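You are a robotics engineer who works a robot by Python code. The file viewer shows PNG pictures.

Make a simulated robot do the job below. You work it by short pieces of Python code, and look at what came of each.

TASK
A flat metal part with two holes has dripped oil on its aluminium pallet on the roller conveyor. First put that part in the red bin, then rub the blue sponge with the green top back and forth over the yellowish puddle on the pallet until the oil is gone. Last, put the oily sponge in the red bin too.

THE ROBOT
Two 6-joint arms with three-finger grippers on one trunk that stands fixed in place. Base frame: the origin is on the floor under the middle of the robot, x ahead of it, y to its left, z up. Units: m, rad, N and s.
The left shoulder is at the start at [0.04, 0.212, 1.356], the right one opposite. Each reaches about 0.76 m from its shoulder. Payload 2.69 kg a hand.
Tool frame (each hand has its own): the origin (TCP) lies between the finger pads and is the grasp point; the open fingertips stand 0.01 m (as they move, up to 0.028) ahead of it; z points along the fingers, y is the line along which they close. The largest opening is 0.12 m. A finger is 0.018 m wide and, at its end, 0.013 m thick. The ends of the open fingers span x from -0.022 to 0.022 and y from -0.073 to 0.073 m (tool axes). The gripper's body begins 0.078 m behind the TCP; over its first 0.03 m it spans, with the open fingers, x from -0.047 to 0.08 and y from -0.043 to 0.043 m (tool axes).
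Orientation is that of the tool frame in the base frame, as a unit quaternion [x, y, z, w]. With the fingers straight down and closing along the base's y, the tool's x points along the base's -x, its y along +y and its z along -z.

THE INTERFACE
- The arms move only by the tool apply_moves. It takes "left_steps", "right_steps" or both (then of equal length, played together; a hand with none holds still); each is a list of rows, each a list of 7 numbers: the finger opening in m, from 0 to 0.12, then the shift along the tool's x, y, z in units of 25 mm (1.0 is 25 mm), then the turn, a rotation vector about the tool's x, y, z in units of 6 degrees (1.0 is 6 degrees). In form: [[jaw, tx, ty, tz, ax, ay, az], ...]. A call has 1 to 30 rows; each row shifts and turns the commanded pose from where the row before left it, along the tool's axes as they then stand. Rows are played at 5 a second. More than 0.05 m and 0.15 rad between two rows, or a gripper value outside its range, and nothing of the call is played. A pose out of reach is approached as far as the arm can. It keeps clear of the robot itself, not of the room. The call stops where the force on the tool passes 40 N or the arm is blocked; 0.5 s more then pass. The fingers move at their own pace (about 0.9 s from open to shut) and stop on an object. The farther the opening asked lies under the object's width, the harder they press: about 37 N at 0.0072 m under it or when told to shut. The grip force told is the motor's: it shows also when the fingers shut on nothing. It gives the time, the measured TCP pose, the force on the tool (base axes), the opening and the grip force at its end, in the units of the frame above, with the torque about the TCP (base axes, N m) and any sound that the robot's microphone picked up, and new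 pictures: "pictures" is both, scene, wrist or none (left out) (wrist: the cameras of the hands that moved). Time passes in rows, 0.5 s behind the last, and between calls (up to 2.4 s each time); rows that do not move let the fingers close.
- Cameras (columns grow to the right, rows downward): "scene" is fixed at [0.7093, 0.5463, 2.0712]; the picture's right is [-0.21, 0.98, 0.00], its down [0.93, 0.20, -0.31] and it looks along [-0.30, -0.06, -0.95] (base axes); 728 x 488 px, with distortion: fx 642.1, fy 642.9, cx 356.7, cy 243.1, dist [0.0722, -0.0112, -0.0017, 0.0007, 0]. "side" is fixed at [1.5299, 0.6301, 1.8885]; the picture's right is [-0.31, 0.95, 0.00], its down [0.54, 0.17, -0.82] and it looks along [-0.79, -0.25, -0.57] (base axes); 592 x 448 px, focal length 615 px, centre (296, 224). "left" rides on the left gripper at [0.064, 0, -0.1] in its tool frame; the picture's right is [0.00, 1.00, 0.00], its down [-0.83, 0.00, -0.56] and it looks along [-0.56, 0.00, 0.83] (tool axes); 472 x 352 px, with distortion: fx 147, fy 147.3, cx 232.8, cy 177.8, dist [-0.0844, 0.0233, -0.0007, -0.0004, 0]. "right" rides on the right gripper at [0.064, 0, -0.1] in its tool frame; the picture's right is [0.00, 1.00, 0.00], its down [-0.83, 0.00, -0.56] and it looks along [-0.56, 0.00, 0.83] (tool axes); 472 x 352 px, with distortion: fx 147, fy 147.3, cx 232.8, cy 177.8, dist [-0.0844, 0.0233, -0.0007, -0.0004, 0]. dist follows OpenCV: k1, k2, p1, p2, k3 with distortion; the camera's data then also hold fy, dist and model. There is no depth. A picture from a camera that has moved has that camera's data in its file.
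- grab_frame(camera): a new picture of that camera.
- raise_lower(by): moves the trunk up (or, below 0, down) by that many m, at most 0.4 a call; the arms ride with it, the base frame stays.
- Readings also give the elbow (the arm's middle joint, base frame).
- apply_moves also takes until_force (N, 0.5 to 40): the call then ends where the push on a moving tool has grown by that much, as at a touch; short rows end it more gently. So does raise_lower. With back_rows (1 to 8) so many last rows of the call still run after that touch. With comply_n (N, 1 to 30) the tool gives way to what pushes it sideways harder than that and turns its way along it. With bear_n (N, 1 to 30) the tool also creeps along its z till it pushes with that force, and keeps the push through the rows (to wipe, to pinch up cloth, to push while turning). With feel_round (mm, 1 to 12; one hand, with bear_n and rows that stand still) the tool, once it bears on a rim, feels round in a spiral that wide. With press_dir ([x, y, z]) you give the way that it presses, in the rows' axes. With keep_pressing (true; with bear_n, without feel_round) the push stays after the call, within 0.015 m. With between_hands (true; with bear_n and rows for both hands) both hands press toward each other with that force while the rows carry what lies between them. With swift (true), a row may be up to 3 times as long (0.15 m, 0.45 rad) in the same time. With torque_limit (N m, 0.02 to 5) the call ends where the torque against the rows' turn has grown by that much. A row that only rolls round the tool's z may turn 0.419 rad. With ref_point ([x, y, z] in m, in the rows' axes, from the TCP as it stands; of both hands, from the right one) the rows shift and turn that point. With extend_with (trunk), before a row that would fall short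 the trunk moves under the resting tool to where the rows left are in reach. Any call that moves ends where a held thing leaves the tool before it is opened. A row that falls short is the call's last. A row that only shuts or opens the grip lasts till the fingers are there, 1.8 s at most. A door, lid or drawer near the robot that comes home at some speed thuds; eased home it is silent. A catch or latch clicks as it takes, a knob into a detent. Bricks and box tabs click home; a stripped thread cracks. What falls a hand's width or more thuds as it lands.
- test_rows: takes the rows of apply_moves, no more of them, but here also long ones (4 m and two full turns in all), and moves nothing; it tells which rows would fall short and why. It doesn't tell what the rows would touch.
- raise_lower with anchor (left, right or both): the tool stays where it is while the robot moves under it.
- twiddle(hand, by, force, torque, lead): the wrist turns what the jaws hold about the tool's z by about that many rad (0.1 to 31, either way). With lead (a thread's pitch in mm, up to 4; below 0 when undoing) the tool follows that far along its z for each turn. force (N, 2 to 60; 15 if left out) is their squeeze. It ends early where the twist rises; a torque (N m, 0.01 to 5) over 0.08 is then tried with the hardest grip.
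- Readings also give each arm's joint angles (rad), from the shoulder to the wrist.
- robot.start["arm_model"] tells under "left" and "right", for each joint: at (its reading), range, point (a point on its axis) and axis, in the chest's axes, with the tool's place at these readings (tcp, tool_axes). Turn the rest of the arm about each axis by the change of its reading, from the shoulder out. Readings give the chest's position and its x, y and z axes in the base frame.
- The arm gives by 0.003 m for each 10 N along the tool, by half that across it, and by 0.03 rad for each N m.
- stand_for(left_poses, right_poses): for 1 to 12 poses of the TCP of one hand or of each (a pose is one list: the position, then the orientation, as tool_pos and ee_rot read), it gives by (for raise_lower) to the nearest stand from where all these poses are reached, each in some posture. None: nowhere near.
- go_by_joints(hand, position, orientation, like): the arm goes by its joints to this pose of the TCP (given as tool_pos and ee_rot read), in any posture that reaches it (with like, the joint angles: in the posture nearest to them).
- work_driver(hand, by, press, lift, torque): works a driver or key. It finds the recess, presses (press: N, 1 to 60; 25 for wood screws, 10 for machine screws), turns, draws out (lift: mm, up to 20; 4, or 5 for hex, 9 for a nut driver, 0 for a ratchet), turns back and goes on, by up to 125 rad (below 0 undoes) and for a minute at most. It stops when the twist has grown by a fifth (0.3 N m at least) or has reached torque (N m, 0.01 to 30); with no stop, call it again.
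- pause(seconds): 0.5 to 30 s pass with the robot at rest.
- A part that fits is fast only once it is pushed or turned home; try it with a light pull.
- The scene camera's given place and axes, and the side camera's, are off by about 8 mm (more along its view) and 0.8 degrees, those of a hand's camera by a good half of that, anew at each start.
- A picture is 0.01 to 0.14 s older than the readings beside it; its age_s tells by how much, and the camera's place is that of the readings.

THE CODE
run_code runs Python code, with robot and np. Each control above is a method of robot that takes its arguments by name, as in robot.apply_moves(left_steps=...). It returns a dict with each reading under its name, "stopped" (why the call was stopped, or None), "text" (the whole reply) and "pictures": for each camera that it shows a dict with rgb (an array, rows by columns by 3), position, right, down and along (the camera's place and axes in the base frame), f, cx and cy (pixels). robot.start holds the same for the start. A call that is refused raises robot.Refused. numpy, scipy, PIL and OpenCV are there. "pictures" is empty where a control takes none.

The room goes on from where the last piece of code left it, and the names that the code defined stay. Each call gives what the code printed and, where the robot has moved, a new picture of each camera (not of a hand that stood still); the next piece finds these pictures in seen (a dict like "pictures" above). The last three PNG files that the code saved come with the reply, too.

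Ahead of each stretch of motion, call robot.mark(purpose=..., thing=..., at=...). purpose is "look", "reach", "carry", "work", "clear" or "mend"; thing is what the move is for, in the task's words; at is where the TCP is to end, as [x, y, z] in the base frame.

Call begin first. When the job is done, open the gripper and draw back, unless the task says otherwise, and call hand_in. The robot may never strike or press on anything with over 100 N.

Request:
begin()

```text
The code runs in /workdir/runs/start0.
clock: 0.0
left_tool_pos: [0.2821, 0.3541, 1.3018]
left_ee_rot: [-0.001, 1.0, 0.0, 0.0]
left_force: [0.2, -0.7, 0.0]
left_torque: [0.02, 0.0, -0.01]
left_gripper_width: 0.1199
left_gripper_force: 0.0
left_joint angles: [0.068, 2.382, 0.0, 2.059, 2.346, -1.286, 0.344]
left_elbow: [0.0538, 0.414, 1.5693]
right_tool_pos: [0.5523, -0.2115, 1.1367]
right_ee_rot: [0.0, 1.0, 0.0, -0.001]
right_force: [0.1, 0.5, -0.1]
right_torque: [0.0, -0.03, -0.02]
right_gripper_width: 0.1201
right_gripper_force: 0.1
right_joint angles: [1.216, 0.0, 0.0, 0.794, 0.0, -2.011, 0.0]
right_elbow: [0.3239, -0.2131, 1.2809]
trunk travel left (down, up): [-0.483, 0.014]
chest position: [0.0005, 0.0006, 1.3561]
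chest axes: [[1.0, 0.0, -0.0002], [0.0, 1.0, -0.0001], [0.0002, 0.0001, 1.0]]
at 0 s; pictures: scene, right, left, side
```

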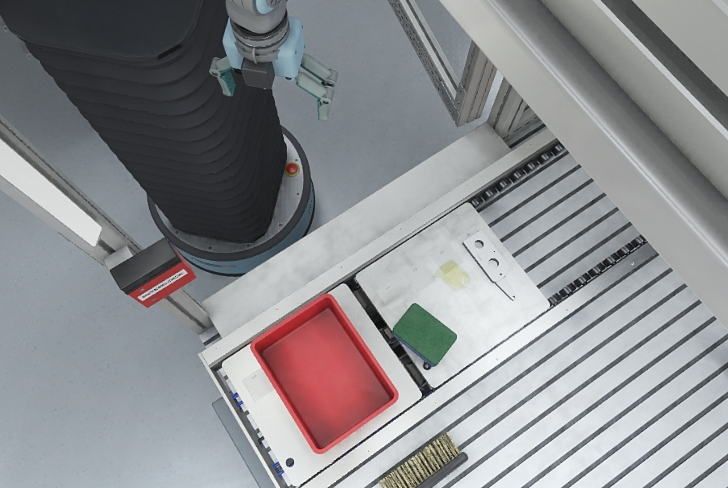

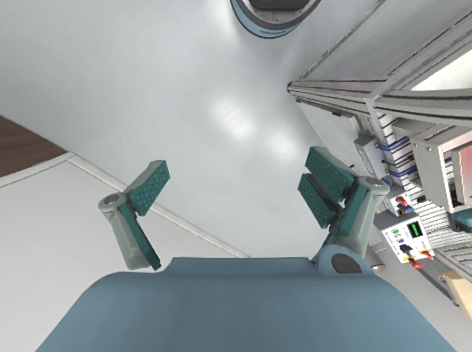

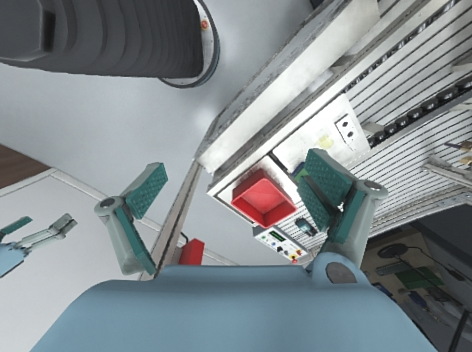

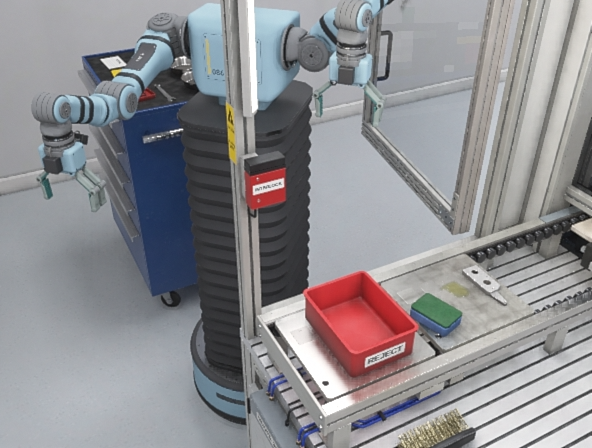

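```python
import cv2, json
from PIL import Image
S=robot.start
print(S.keys())
for k,p in S['pictures'].items():
    print(k,{a:(b if a!='rgb' else b.shape) for a,b in p.items()})
print(S['arm_model'])
def crop(img,box,sc,name):
    im=Image.fromarray(img).crop(box); im=im.resize((im.width*sc,im.height*sc),Image.BICUBIC); im.save(name)
P0=S['pictures']
crop(P0['scene']['rgb'],(340,180,580,410),5,'a.png')
crop(P0['side']['rgb'],(280,220,560,410),5,'b.png')
crop(P0['left']['rgb'],(190,70,400,280),5,'c.png')
```

```text
dict_keys(['stopped', 'text', 'clock', 'left_tool_pos', 'left_ee_rot', 'left_force', 'left_torque', 'left_gripper_width', 'left_gripper_force', 'left_joint angles', 'left_elbow', 'right_tool_pos', 'right_ee_rot', 'right_force', 'right_torque', 'right_gripper_width', 'right_gripper_force', 'right_joint angles', 'right_elbow', 'trunk travel left (down, up)', 'chest position', 'chest axes', 'pictures', 'arm_model'])
scene {'position': array([0.7093, 0.5463, 2.0712]), 'right': array([-0.2052,  0.9787,  0.    ]), 'down': array([ 0.932 ,  0.1955, -0.3051]), 'along': array([-0.2986, -0.0626, -0.9523]), 'f': 642.1, 'cx': 356.7, 'cy': 243.1, 'fy': 642.9, 'dist': array([ 0.0722, -0.0112, -0.0017,  0.0007,  0.    ]), 'model': 'radial', 'age_s': 0.095, 'rgb': (488, 728, 3)}
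right {'position': array([ 0.4882, -0.211 ,  1.2363]), 'right': array([-0.0047,  1.    , -0.001 ]), 'down': array([0.8321, 0.0046, 0.5547]), 'along': array([ 0.5547,  0.0017, -0.8321]), 'f': 147.0, 'cx': 232.8, 'cy': 177.8, 'fy': 147.3, 'dist': array([-0.0844,  0.0233, -0.0007, -0.0004,  0.    ]), 'model': 'radial', 'age_s': 0.097, 'rgb': (352, 472, 3)}
left {'position': array([0.2152, 0.3535, 1.4012]), 'right': array([0.0032, 1.    , 0.0013]), 'down': array([ 0.8312, -0.0033,  0.5559]), 'along': array([ 5.559e-01, -6.000e-04, -8.313e-01]), 'f': 147.0, 'cx': 232.8, 'cy': 177.8, 'fy': 147.3, 'dist': array([-0.0844,  0.0233, -0.0007, -0.0004,  0.    ]), 'model': 'radial', 'age_s': 0.104, 'rgb': (352, 472, 3)}
side {'position': array([1.5299, 0.6301, 1.8885]), 'right': array([-0.3051,  0.9523,  0.    ]), 'down': array([ 0.5392,  0.1728, -0.8243]), 'along': array([-0.785 , -0.2515, -0.5662]), 'f': 615.4, 'cx': 296.0, 'cy': 224.0, 'age_s': 0.103, 'rgb': (448, 592, 3)}
{'left': {'at': [0.06842, 2.3829, 0.0, 2.06019, 2.34502, -1.28683, 0.34366], 'range': [[-1.15192, 2.96706], [-0.40143, 2.56563], [0.0, 0.0], [0.03491, 2.51327], [-2.86234, 2.86234], [-2.00713, 2.00713], [-3.00197, 3.00197]], 'point': [[0.0398, 0.1472, 0.0001], [0.0398, 0.2119, 0.0001], [0.0354, 0.2724, 0.0638], [0.0528, 0.4135, 0.2143], [0.1337, 0.4056, 0.2115], [0.2805, 0.3531, 0.1661], [0.2805, 0.3531, 0.1111]], 'axis': [[0.0, -1.0, -0.0001], [0.9976, 0.0, 0.0686], [0.0, 0.0, 0.0], [0.0472, 0.7258, -0.6862], [-0.9039, 0.3234, 0.2799], [-0.3369, -0.9415, -0.0002], [-0.0003, -0.0001, 1.0]], 'slides': [False, False, False, False, False, False, False], 'tcp': [0.2806, 0.3531, -0.0543], 'tool_axes': [[-1.0, 0.0, -0.0003], [0.0, 1.0, 0.0001], [0.0003, 0.0001, -1.0]]}, 'right': {'at': [1.21597, -0.00017, 0.0, 0.79325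, -0.00052, -2.0101, -0.00052], 'range': [[-1.15192, 2.96706], [-0.40143, 2.56563], [0.0, 0.0], [0.03491, 2.51327], [-2.86234, 2.86234], [-2.00713, 2.00713], [-3.00197, 3.00197]], 'point': [[0.0398, -0.1476, 0.0001], [0.0398, -0.2122, 0.0001], [0.1222, -0.2122, -0.0305], [0.3243, -0.2122, -0.0757], [0.4053, -0.2122, -0.0684], [0.5523, -0.2122, 0.0006], [0.5523, -0.2122, -0.0544]], 'axis': [[0.0, -1.0, -0.0001], [-0.3473, 0.0001, -0.9378], [0.0, 0.0, 0.0], [0.0001, -1.0, -0.0002], [0.9053, 0.0, 0.4247], [-0.0001, -1.0, 0.0003], [-0.0006, -0.0003, -1.0]], 'slides': [False, False, False, False, False, False, False], 'tcp': [0.5522, -0.2123, -0.2198], 'tool_axes': [[-1.0, -0.0004, 0.0006], [-0.0004, 1.0, -0.0003], [-0.0006, -0.0003, -1.0]]}}
at 0 s; pictures: a.png, b.png, c.png
```

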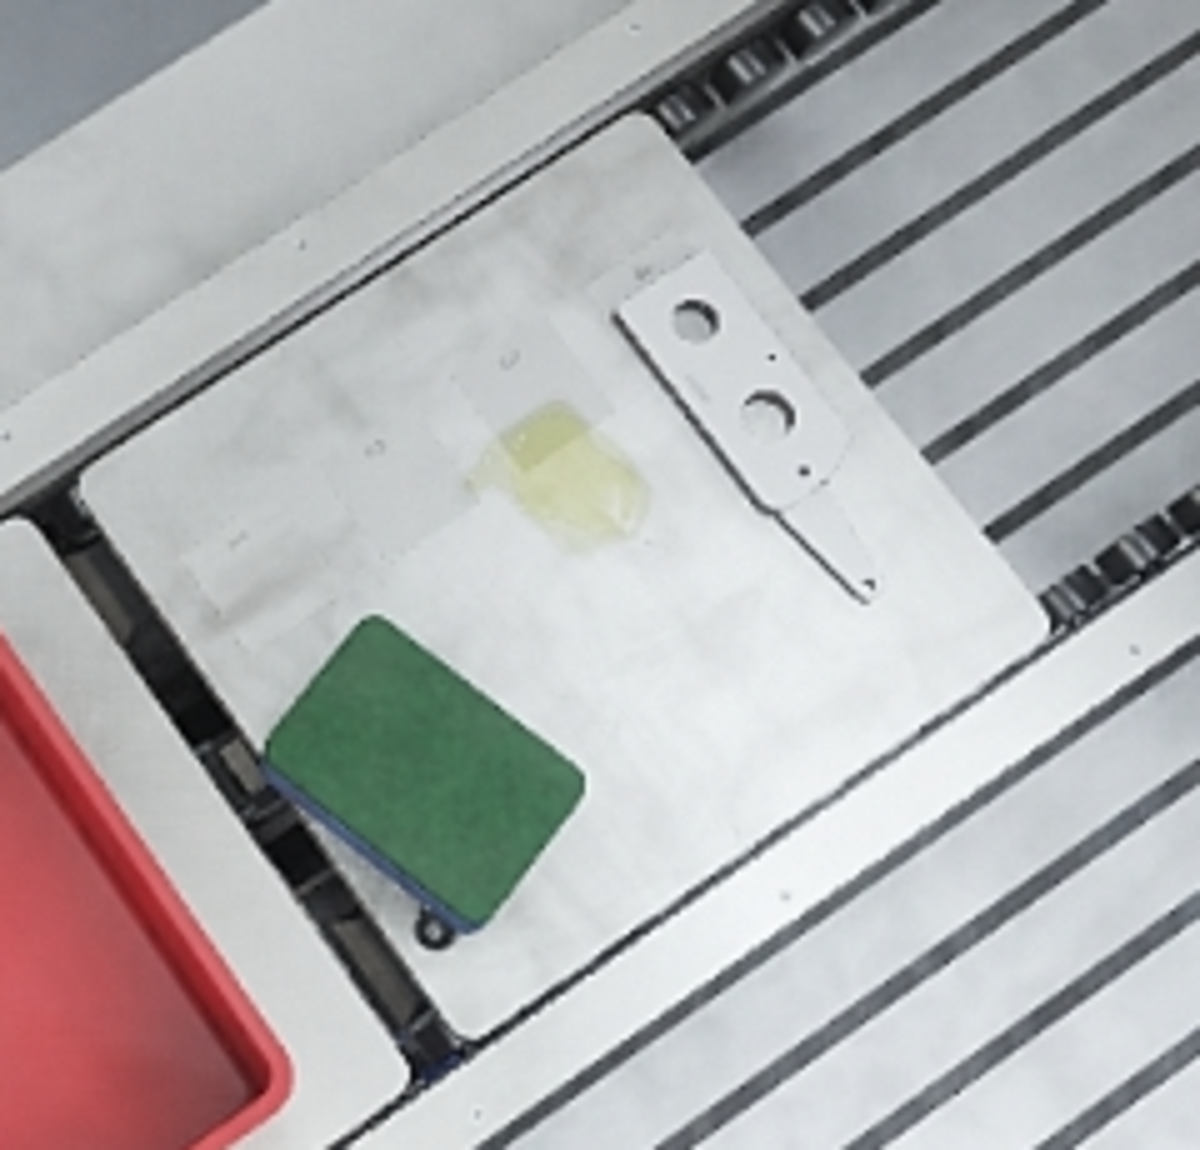

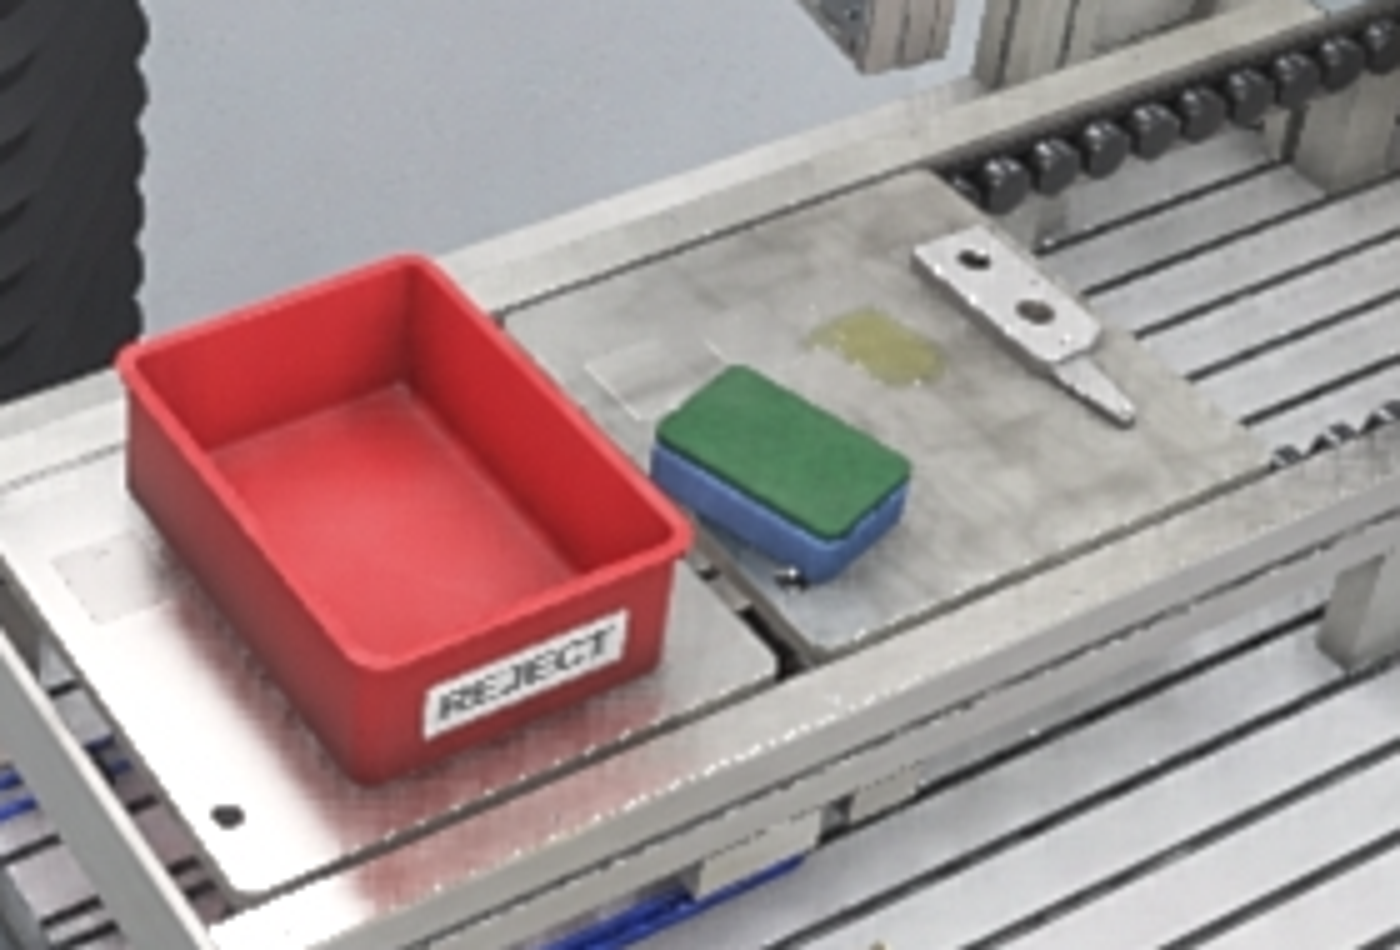

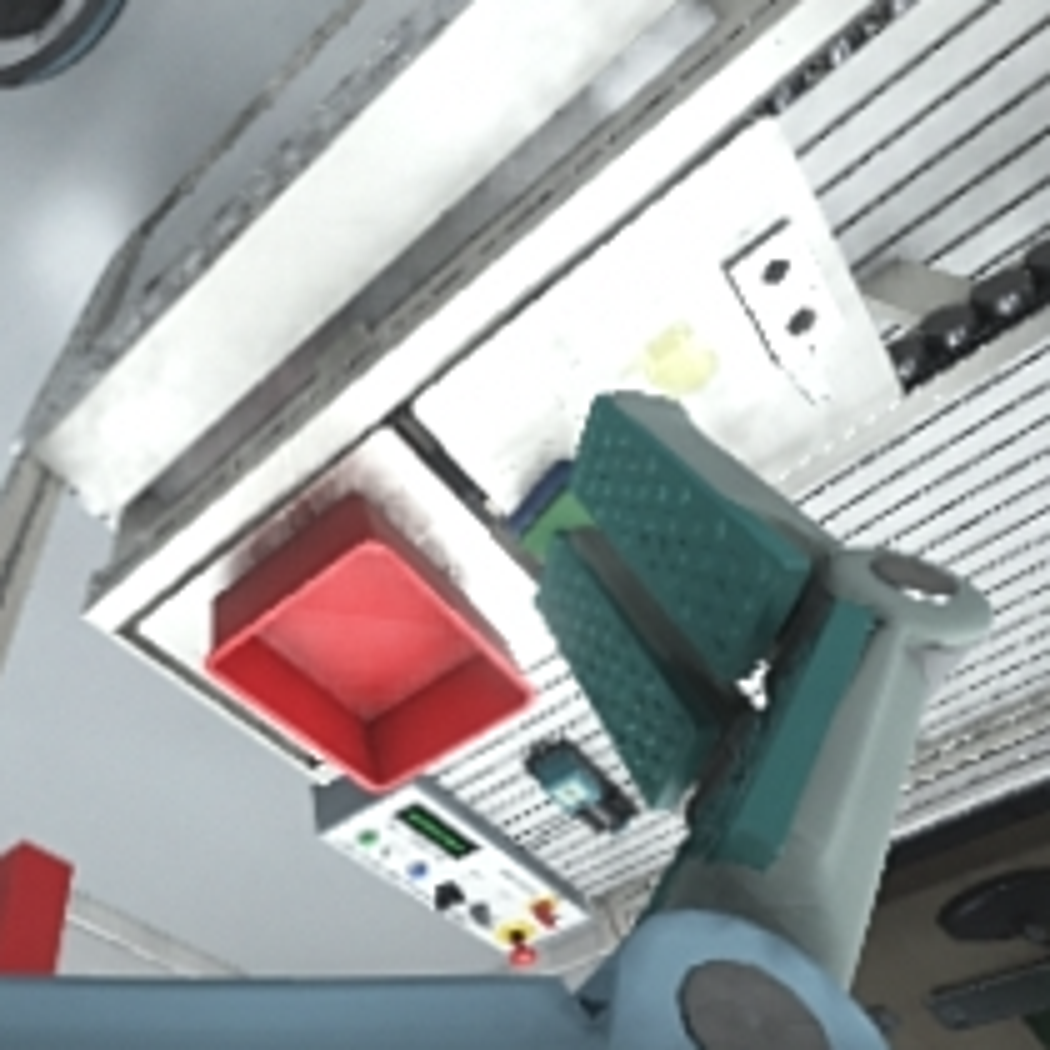

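```python
from scipy.spatial.transform import Rotation as Rot
from scipy.optimize import least_squares
np.set_printoptions(precision=4,suppress=True)
def Kd(c):
    K=np.array([[c['f'],0,c['cx']],[0,c.get('fy',c['f']),c['cy']],[0,0,1.]]); d=np.array(c.get('dist',np.zeros(5)),float); return K,d
def Rc(c): return np.array([c['right'],c['down'],c['along']],float)
def ray(c,uv):
    K,d=Kd(c); n=cv2.undistortPointsIter(np.array([[uv]],float),K,d,None,None,(3,100,1e-9))[0,0]
    v=Rc(c).T@np.array([n[0],n[1],1]); return np.array(c['position'],float),v/np.linalg.norm(v)
def proj(c,X):
    K,d=Kd(c); X=np.atleast_2d(X); Y=(X-np.array(c['position']))@Rc(c).T
    return cv2.projectPoints(Y.astype(float),np.zeros(3),np.zeros(3),K,d)[0][:,0]
def onz(c,uv,z):
    o,v=ray(c,uv); return o+v*(z-o[2])/v[2]
def tri(obs):
    A=np.zeros((3,3));b=np.zeros(3);rs=[]
    for c,uv in obs:
        o,v=ray(c,uv);M=np.eye(3)-np.outer(v,v);A+=M;b+=M@o;rs.append((o,M))
    X=np.linalg.solve(A,b); return X,[round(float(np.linalg.norm(M@(X-o))),4) for o,M in rs]
A=lambda x,y:(340+(x+.5)/5-.5,180+(y+.5)/5-.5)
B=lambda x,y:(280+(x+.5)/5-.5,220+(y+.5)/5-.5)
C=lambda x,y:(190+(x+.5)/5-.5,70+(y+.5)/5-.5)
sc,sd,lf=P0['scene'],P0['side'],P0['left']
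pts={'hole1':(A(696,320),B(974,259),C(776,271)),
'hole2':(A(769,414),B(1036,311),C(802,321)),
'partc1':(A(620,311),B(915,247),C(727,265)),
'parttip':(A(874,592),B(1129,414),None),
'oil':(A(570,480),B(882,347),C(680,360)),
'pal1':(A(645,105),B(928,166),C(772,115)),
'pal2':(A(72,478),B(500,315),C(408,405)),
'pal3':(A(1056,630),B(1275,460),C(903,395)),
'pal4':(A(465,1048),B(818,662),None),
'sp1':(A(374,610),B(738,362),None),
'sp2':(A(592,782),B(915,467),None),
'sp3':(A(477,930),B(833,540),None),
'sp4':(A(260,752),B(652,433),None),
'pin':(A(435,930),B(792,577),None),
'bin1':((328,293),B(412,252),C(378,538)),
'bin2':((399,398),B(695,527),C(537,697)),
'bin3':((318,454),B(362,672),C(380,793)),
'bin4':((249,344),B(115,357),C(206,664)),
}
for k,(a,b,c) in pts.items():
    print(k,*tri([(sc,a),(sd,b)]), *(tri([(sc,a),(sd,b),(lf,c)]) if c else []))
Image.fromarray(sc['rgb']).resize((728*2,488*2),Image.BICUBIC).save('a.png')
Image.fromarray(sd['rgb']).resize((592*2,448*2),Image.BICUBIC).save('b.png')
Image.fromarray(lf['rgb']).resize((472*3,352*3),Image.BICUBIC).save('c.png')
```

```text
hole1 [0.3217 0.6866 0.9743] [0.0015, 0.0015] [0.3158 0.6874 0.9677] [0.0036, 0.0024, 0.0022]
hole2 [0.3507 0.717  0.9733] [0.0016, 0.0016] [0.3454 0.7178 0.967 ] [0.0034, 0.0024, 0.0019]
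partc1 [0.325  0.6592 0.9773] [0.0016, 0.0016] [0.3148 0.6595 0.9648] [0.0059, 0.004, 0.0033]
parttip [0.406  0.7617 0.9693] [0.0021, 0.0021]
oil [0.3863 0.6525 0.9635] [0.0021, 0.0021] [0.3781 0.6538 0.954 ] [0.0053, 0.0038, 0.0038]
pal1 [0.2391 0.6585 0.9632] [0.0002, 0.0002] [0.2343 0.6588 0.9583] [0.0025, 0.0013, 0.0016]
pal2 [0.423  0.4803 0.9679] [0.0011, 0.0011] [0.4123 0.4793 0.9537] [0.0067, 0.0045, 0.0043]
pal3 [0.4034 0.8268 0.9577] [0.0029, 0.0029] [0.399  0.828  0.9518] [0.004, 0.0033, 0.0016]
pal4 [0.5878 0.6487 0.9573] [0.0032, 0.0032]
sp1 [0.4543 0.5918 0.9943] [0.0017, 0.0017]
sp2 [0.4967 0.6734 0.9921] [0.0024, 0.0024]
sp3 [0.5532 0.6444 0.9931] [0.0016, 0.0016]
sp4 [0.5098 0.5629 0.9921] [0.0018, 0.0018]
pin [0.5525 0.6319 0.9674] [0.0026, 0.0026]
bin1 [0.4804 0.448  1.041 ] [0.0021, 0.0021] [0.4698 0.4485 1.0272] [0.0071, 0.0063, 0.0071]
bin2 [0.6214 0.5924 1.0473] [0.0024, 0.0024] [0.6111 0.5917 1.0278] [0.0093, 0.0075, 0.0062]
bin3 [0.727  0.4863 1.0383] [0.0036, 0.0036] [0.721  0.4858 1.0251] [0.0067, 0.0065, 0.0047]
bin4 [0.5875 0.3437 1.0412] [0.001, 0.001] [0.5778 0.342  1.0246] [0.0076, 0.0067, 0.007]
at 0 s; pictures: a.png, b.png, c.png
```

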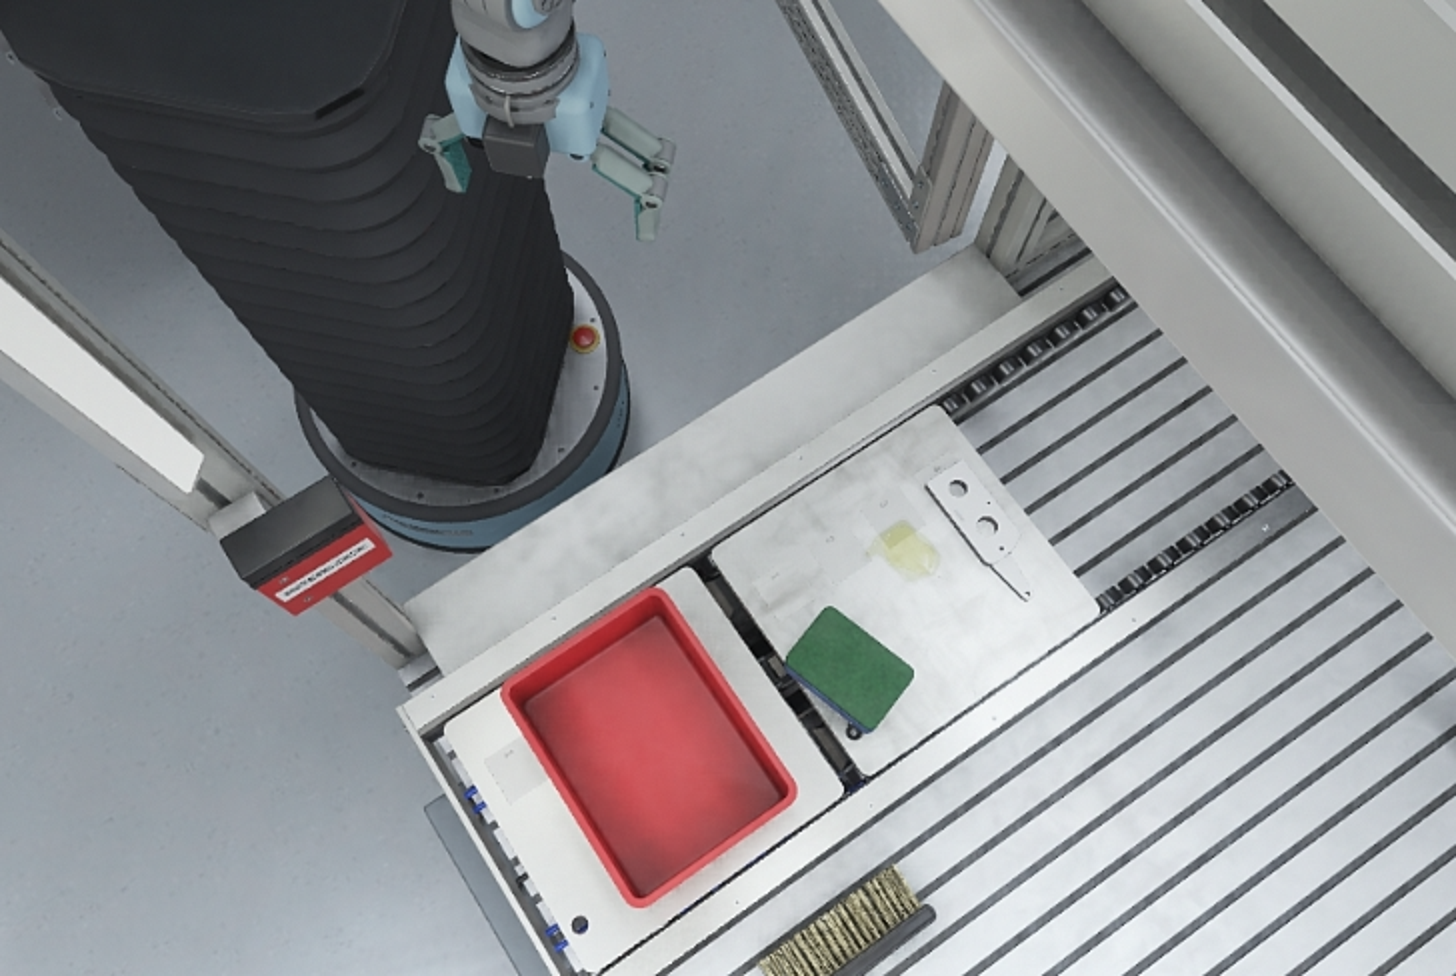

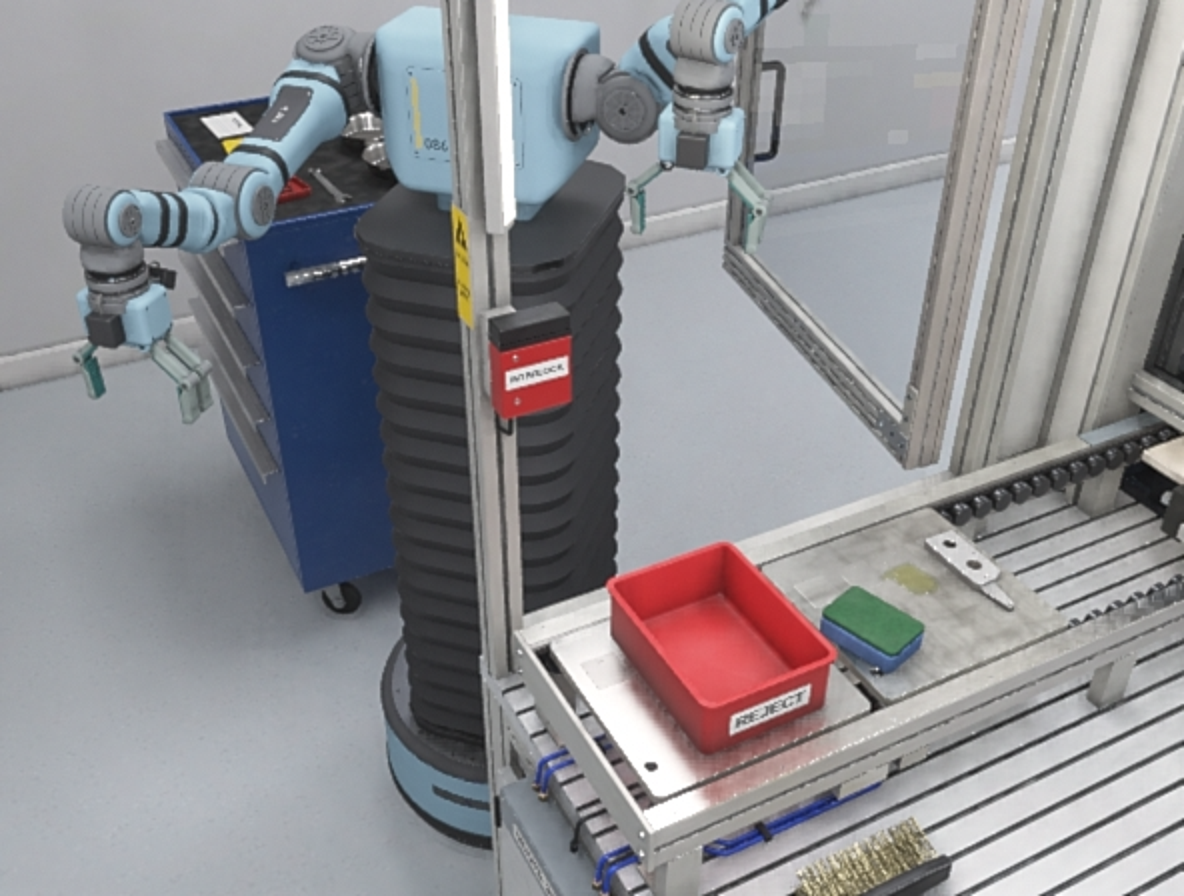

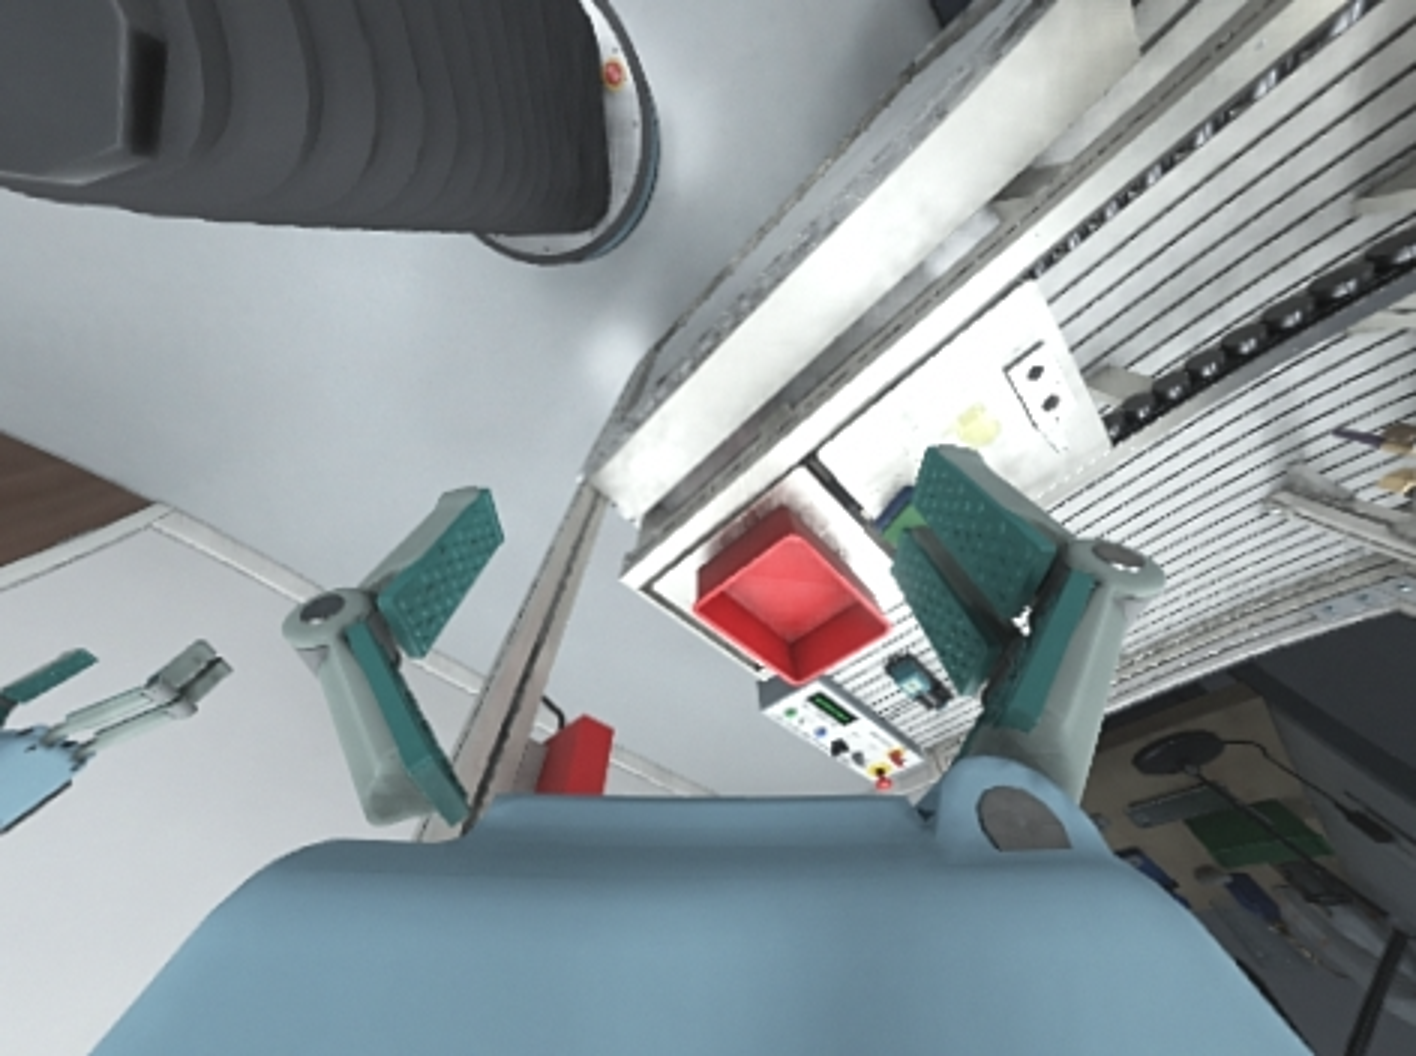

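```python
H=lambda x,y:((x+.5)/2-.5,(y+.5)/2-.5)
for k,(a,b) in {'il top back L':((221,541),(490,320)),'il top back R':((333,476),(553,303)),'il top fr R':((357,515),(571,315)),'il top fr L':((245,585),(503,335)),
 'il bot L':((296,615),(503,417)),'il bot R':((391,556),(572,400)),'lamp bot':((195,490),(505,232)),'door corner':((920,252),(908,468)),'frame corner':((396,710),(516,632)),
 'L single tip':((458,188),(637,232)),'L dbl tip':((646,238),(752,250))}.items():
    print(k,*tri([(sc,H(*a)),(sd,H(*b))]))
AM=S['arm_model']['left']
ax=np.array(AM['axis']);pt=np.array(AM['point']);q_at=np.array(AM['at']);rng=np.array(AM['range'])
T0=np.array(AM['tcp']);R0=np.array(AM['tool_axes']).T
def fk(q,chest):
    R=np.eye(3);t=np.zeros(3);js=[]
    for i in range(7):
        js.append(R@pt[i]+t+chest)
        if i==2: continue
        Ri=Rot.from_rotvec(ax[i]/np.linalg.norm(ax[i])*(q[i]-q_at[i])).as_matrix()
        t=t+R@(pt[i]-Ri@pt[i]);R=R@Ri
    return R@T0+t+chest,R@R0,np.array(js)
idx=[0,1,3,4,5,6]
def ik(p,R,q0,chest):
    def f(x):
        q=np.zeros(7);q[idx]=x;a,b,_=fk(q,chest)
        return np.r_[a-p,0.2*Rot.from_matrix(b@R.T).as_rotvec()]
    r=least_squares(f,np.clip(np.array(q0)[idx],rng[idx,0]+1e-4,rng[idx,1]-1e-4),bounds=(rng[idx,0],rng[idx,1]))
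    q=np.zeros(7);q[idx]=r.x;return q,np.linalg.norm(r.fun)
Rdown=np.diag([-1.,1,-1])
def ori(yaw,lean,roll=0):
    return Rot.from_euler('z',yaw,degrees=True).as_matrix()@Rot.from_euler('y',-lean,degrees=True).as_matrix()@Rot.from_euler('x',roll,degrees=True).as_matrix()@Rdown
print(ori(46,15))
q0=np.array(S['left_joint angles'])
for name,p,y,ls in [('part',[.335,.703,.975],46,(10,12,14,16)),('sponge',[.498,.615,.99],62.5,(24,27,30,33)),('bin',[.60,.467,1.0],45,(24,27,30,33)),('bin',[.60,.467,1.0],25,(22,24,27,30)),('oil',[.38,.653,.99],62,(28,))]:
    for l in ls:
        for cz in (1.2,1.15):
            ch=np.array([.0005,.0006,cz]); q,e=ik(np.array(p),ori(y,l),q0,ch)
            print(name,y,l,cz,q.round(2),round(e,4),fk(q,ch)[2][[3,5]].round(3).tolist())
```

```text
il top back L [0.5686 0.2175 1.3232] [0.0016, 0.0016]
il top back R [0.5155 0.266  1.3214] [0.0017, 0.0017]
il top fr R [0.5368 0.29   1.3236] [0.0002, 0.0002]
il top fr L [0.5913 0.2396 1.3227] [0.0016, 0.0016]
il bot L [0.5895 0.2371 1.2283] [0.0008, 0.0008]
il bot R [0.5375 0.289  1.2276] [0.0015, 0.0015]
lamp bot [0.5616 0.2346 1.4136] [0.0011, 0.0011]
door corner [0.0464 0.6227 0.8831] [0.0007, 0.0007]
frame corner [0.6139 0.2498 0.9678] [0.0003, 0.0003]
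L single tip [0.2996 0.2868 1.3071] [0.0016, 0.0016]
L dbl tip [0.3105 0.4191 1.309 ] [0.0023, 0.0023]
[[-0.671  -0.7193  0.1798]
 [-0.6948  0.6947  0.1862]
 [-0.2588  0.     -0.9659]]
part 46 10 1.2 [ 1.35  1.05  0.    0.21  0.23 -1.5  -0.22] 0.0001 [[0.188, 0.467, 1.196], [0.308, 0.675, 1.192]]
part 46 10 1.15 [-1.15  2.09  0.    0.3   2.81 -1.32 -0.19] 0.0015 [[0.183, 0.468, 1.184], [0.307, 0.674, 1.192]]
part 46 12 1.2 [ 1.03  1.1   0.    0.54  0.51 -1.61 -0.1 ] 0.0 [[0.168, 0.474, 1.156], [0.303, 0.67, 1.191]]
part 46 12 1.15 [-0.96  2.05  0.    0.5   2.62 -1.2  -0.11] 0.0 [[0.167, 0.473, 1.206], [0.303, 0.67, 1.191]]
part 46 14 1.2 [ 0.88  1.14  0.    0.68  0.66 -1.61 -0.03] 0.0 [[0.151, 0.479, 1.144], [0.298, 0.665, 1.189]]
part 46 14 1.15 [-0.8   2.01  0.    0.66  2.45 -1.12 -0.02] 0.0 [[0.149, 0.478, 1.217], [0.298, 0.665, 1.189]]
part 46 16 1.2 [ 0.75  1.19  0.    0.78  0.78 -1.58  0.05] 0.0 [[0.135, 0.484, 1.138], [0.293, 0.659, 1.187]]
part 46 16 1.15 [-0.68  1.97  0.    0.77  2.3  -1.07  0.06] 0.0 [[0.133, 0.483, 1.221], [0.293, 0.659, 1.187]]
sponge 62.5 24 1.2 [-1.15  2.43  0.    0.76  2.54 -0.78  0.72] 0.009 [[0.254, 0.404, 1.265], [0.446, 0.53, 1.191]]
sponge 62.5 24 1.15 [-1.15  2.46  0.    0.56  2.63 -0.99  0.61] 0.0012 [[0.259, 0.398, 1.217], [0.455, 0.535, 1.191]]
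sponge 62.5 27 1.2 [-1.15  2.44  0.    0.79  2.48 -0.74  0.78] 0.0037 [[0.256, 0.402, 1.266], [0.447, 0.524, 1.186]]
sponge 62.5 27 1.15 [-1.08  2.45  0.    0.71  2.51 -0.89  0.71] 0.0 [[0.253, 0.399, 1.232], [0.452, 0.526, 1.186]]
sponge 62.5 30 1.2 [-1.14  2.44  0.    0.84  2.38 -0.69  0.88] 0.0 [[0.256, 0.401, 1.269], [0.447, 0.517, 1.181]]
sponge 62.5 30 1.15 [-1.02  2.44  0.    0.84  2.36 -0.8   0.84] 0.0 [[0.246, 0.401, 1.244], [0.447, 0.517, 1.181]]
sponge 62.5 33 1.2 [-1.1   2.44  0.    0.94  2.21 -0.62  1.03] 0.0 [[0.252, 0.403, 1.276], [0.443, 0.509, 1.175]]
sponge 62.5 33 1.15 [-0.98  2.44  0.    0.94  2.21 -0.73  0.97] 0.0 [[0.241, 0.403, 1.252], [0.443, 0.509, 1.175]]
bin 45 24 1.2 [-1.04  2.57  0.    1.05  2.78 -0.5   0.44] 0.0565 [[0.267, 0.372, 1.3], [0.468, 0.45, 1.194]]
bin 45 24 1.15 [-0.94  2.57  0.    1.05  2.73 -0.6   0.46] 0.0576 [[0.255, 0.372, 1.274], [0.466, 0.45, 1.189]]
bin 45 27 1.2 [-1.02  2.57  0.    1.11  2.67 -0.43  0.53] 0.055 [[0.265, 0.372, 1.304], [0.464, 0.444, 1.19]]
bin 45 27 1.15 [-0.91  2.57  0.    1.11  2.63 -0.52  0.55] 0.0558 [[0.252, 0.372, 1.278], [0.462, 0.443, 1.185]]
bin 45 30 1.2 [-1.01  2.57  0.    1.17  2.52 -0.36  0.67] 0.0537 [[0.263, 0.372, 1.308], [0.459, 0.437, 1.185]]
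bin 45 30 1.15 [-0.9   2.57  0.    1.17  2.5  -0.46  0.66] 0.0543 [[0.25, 0.372, 1.282], [0.458, 0.437, 1.181]]
bin 45 33 1.2 [-1.    2.57  0.    1.22  2.32 -0.3   0.86] 0.0527 [[0.262, 0.372, 1.311], [0.455, 0.431, 1.18]]
bin 45 33 1.15 [-0.88  2.57  0.    1.23  2.34 -0.4   0.81] 0.0529 [[0.248, 0.372, 1.285], [0.454, 0.43, 1.176]]
bin 25 22 1.2 [-1.04  2.57  0.    1.05  2.86 -0.51  0.05] 0.0424 [[0.266, 0.372, 1.301], [0.468, 0.45, 1.195]]
bin 25 22 1.15 [-0.95  2.57  0.    1.    2.86 -0.64  0.04] 0.0425 [[0.257, 0.372, 1.27], [0.469, 0.455, 1.192]]
bin 25 24 1.2 [-1.04  2.57  0.    1.06  2.86 -0.48  0.05] 0.0389 [[0.266, 0.372, 1.301], [0.467, 0.449, 1.193]]
bin 25 24 1.15 [-0.95  2.57  0.    1.01  2.86 -0.61  0.04] 0.0391 [[0.257, 0.372, 1.27], [0.468, 0.454, 1.19]]
bin 25 27 1.2 [-1.04  2.57  0.    1.07  2.86 -0.43  0.05] 0.0342 [[0.267, 0.372, 1.3], [0.466, 0.447, 1.189]]
bin 25 27 1.15 [-0.95  2.57  0.    1.03  2.86 -0.56  0.03] 0.0346 [[0.257, 0.372, 1.27], [0.467, 0.452, 1.186]]
bin 25 30 1.2 [-1.04  2.57  0.    1.09  2.86 -0.38  0.05] 0.0301 [[0.267, 0.372, 1.3], [0.465, 0.446, 1.185]]
bin 25 30 1.15 [-0.94  2.57  0.    1.08  2.8  -0.49  0.09] 0.0306 [[0.255, 0.372, 1.274], [0.464, 0.446, 1.182]]
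oil 62 28 1.2 [-0.58  1.97  0.    1.32  1.6  -0.82  1.11] 0.0 [[0.125, 0.483, 1.28], [0.331, 0.562, 1.185]]
oil 62 28 1.15 [-0.42  1.98  0.    1.32  1.63 -0.97  1.03] 0.0 [[0.113, 0.482, 1.245], [0.331, 0.562, 1.185]]
at 0 s; pictures: none, as the robot has not moved
```

```python
crop(sc['rgb'],(195,0,355,130),8,'a.png')
crop(sd['rgb'],(295,0,405,135),8,'b.png')
crop(sd['rgb'],(20,80,130,220),8,'c.png')
print(onz(sd,H(725,262),0.883), onz(sc,H(790,20),0.883), tri([(sc,H(975,245)),(sd,H(955,475))]))
for name,p,y,ls in [('part',[.325,.70,.975],46,(10,11,12,14)),('sponge',[.488,.615,.985],62.5,(22,24,27,30)),('sponge',[.488,.615,.985],50,(22,24)),('bin',[.59,.467,1.0],45,(22,24,27,30)),('bin',[.59,.467,1.0],25,(20,22,24)),('bin',[.59,.467,1.1],45,(24,27)),('oil',[.37,.653,.985],62,(26,)),('oil',[.37,.653,.985],45,(26,))]:
    for l in ls:
        for cz in (1.22,):
            ch=np.array([.0005,.0006,cz]); q,e=ik(np.array(p),ori(y,l),[1,1,0,.6,.5,-1.6,0],ch)
            print(name,y,l,cz,q.round(2),round(e,4),fk(q,ch)[2][[3,5]].round(3).tolist())
```

```text
[-0.5197  0.231   0.883 ] [-0.2002  0.4399  0.883 ] (array([0.0151, 0.6834, 0.8631]), [0.0041, 0.0041])
part 46 10 1.22 [ 0.96  1.11  0.    0.53  0.57 -1.59 -0.1 ] 0.0 [[0.163, 0.475, 1.169], [0.298, 0.672, 1.192]]
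part 46 11 1.22 [ 0.88  1.13  0.    0.61  0.64 -1.6  -0.06] 0.0 [[0.154, 0.478, 1.162], [0.296, 0.67, 1.191]]
part 46 12 1.22 [ 0.8   1.15  0.    0.67  0.71 -1.59 -0.02] 0.0 [[0.145, 0.48, 1.157], [0.293, 0.667, 1.191]]
part 46 14 1.22 [ 0.67  1.19  0.    0.78  0.83 -1.56  0.05] 0.0 [[0.129, 0.485, 1.152], [0.288, 0.662, 1.189]]
sponge 62.5 22 1.22 [ 1.17  0.7   0.    0.57  0.09 -1.47  0.48] 0.0 [[0.257, 0.402, 1.158], [0.45, 0.542, 1.189]]
sponge 62.5 24 1.22 [ 1.09  0.71  0.    0.68  0.11 -1.5   0.51] 0.0 [[0.251, 0.403, 1.142], [0.447, 0.535, 1.186]]
sponge 62.5 27 1.22 [ 1.01  0.72  0.    0.81  0.13 -1.52  0.55] 0.0 [[0.242, 0.405, 1.125], [0.442, 0.526, 1.181]]
sponge 62.5 30 1.22 [ 0.93  0.72  0.    0.92  0.13 -1.52  0.59] 0.0 [[0.234, 0.406, 1.112], [0.437, 0.517, 1.176]]
sponge 50 22 1.22 [ 1.1   0.75  0.    0.66  0.23 -1.49  0.27] 0.0 [[0.244, 0.412, 1.147], [0.435, 0.552, 1.189]]
sponge 50 24 1.22 [ 1.03  0.76  0.    0.77  0.26 -1.5   0.3 ] 0.0 [[0.236, 0.415, 1.134], [0.43, 0.546, 1.186]]
bin 45 22 1.22 [ 1.3   0.39  0.    0.5  -0.05 -1.47  0.42] 0.0 [[0.309, 0.324, 1.173], [0.532, 0.409, 1.204]]
bin 45 24 1.22 [ 1.22  0.39  0.    0.64 -0.04 -1.5   0.44] 0.0 [[0.305, 0.324, 1.154], [0.527, 0.404, 1.201]]
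bin 45 27 1.22 [ 1.15  0.39  0.    0.78 -0.05 -1.53  0.45] 0.0 [[0.299, 0.324, 1.133], [0.519, 0.396, 1.196]]
bin 45 30 1.22 [ 1.08  0.39  0.    0.89 -0.05 -1.53  0.47] 0.0 [[0.293, 0.324, 1.117], [0.512, 0.389, 1.191]]
bin 25 20 1.22 [ 1.31  0.44  0.    0.47  0.1  -1.45  0.03] 0.0 [[0.303, 0.338, 1.179], [0.522, 0.435, 1.207]]
bin 25 22 1.22 [ 1.23  0.45  0.    0.63  0.13 -1.5   0.05] 0.0 [[0.298, 0.341, 1.157], [0.515, 0.432, 1.204]]
bin 25 24 1.22 [ 1.16  0.46  0.    0.74  0.16 -1.52  0.07] 0.0 [[0.293, 0.343, 1.142], [0.509, 0.429, 1.201]]
bin 45 24 1.22 [ 1.49  0.38  0.    0.51 -0.13 -1.62  0.38] 0.0 [[0.314, 0.321, 1.225], [0.527, 0.404, 1.301]]
bin 45 27 1.22 [ 1.39  0.38  0.    0.71 -0.12 -1.67  0.38] 0.0 [[0.313, 0.322, 1.198], [0.519, 0.396, 1.296]]
oil 62 26 1.22 [ 0.37  1.2   0.    1.31  0.79 -1.52  0.8 ] 0.0 [[0.105, 0.486, 1.131], [0.325, 0.568, 1.183]]
oil 45 26 1.22 [ 0.17  1.36  0.    1.31  1.09 -1.29  0.55] 0.0 [[0.078, 0.499, 1.164], [0.302, 0.585, 1.183]]
at 0 s; pictures: a.png, b.png, c.png
```

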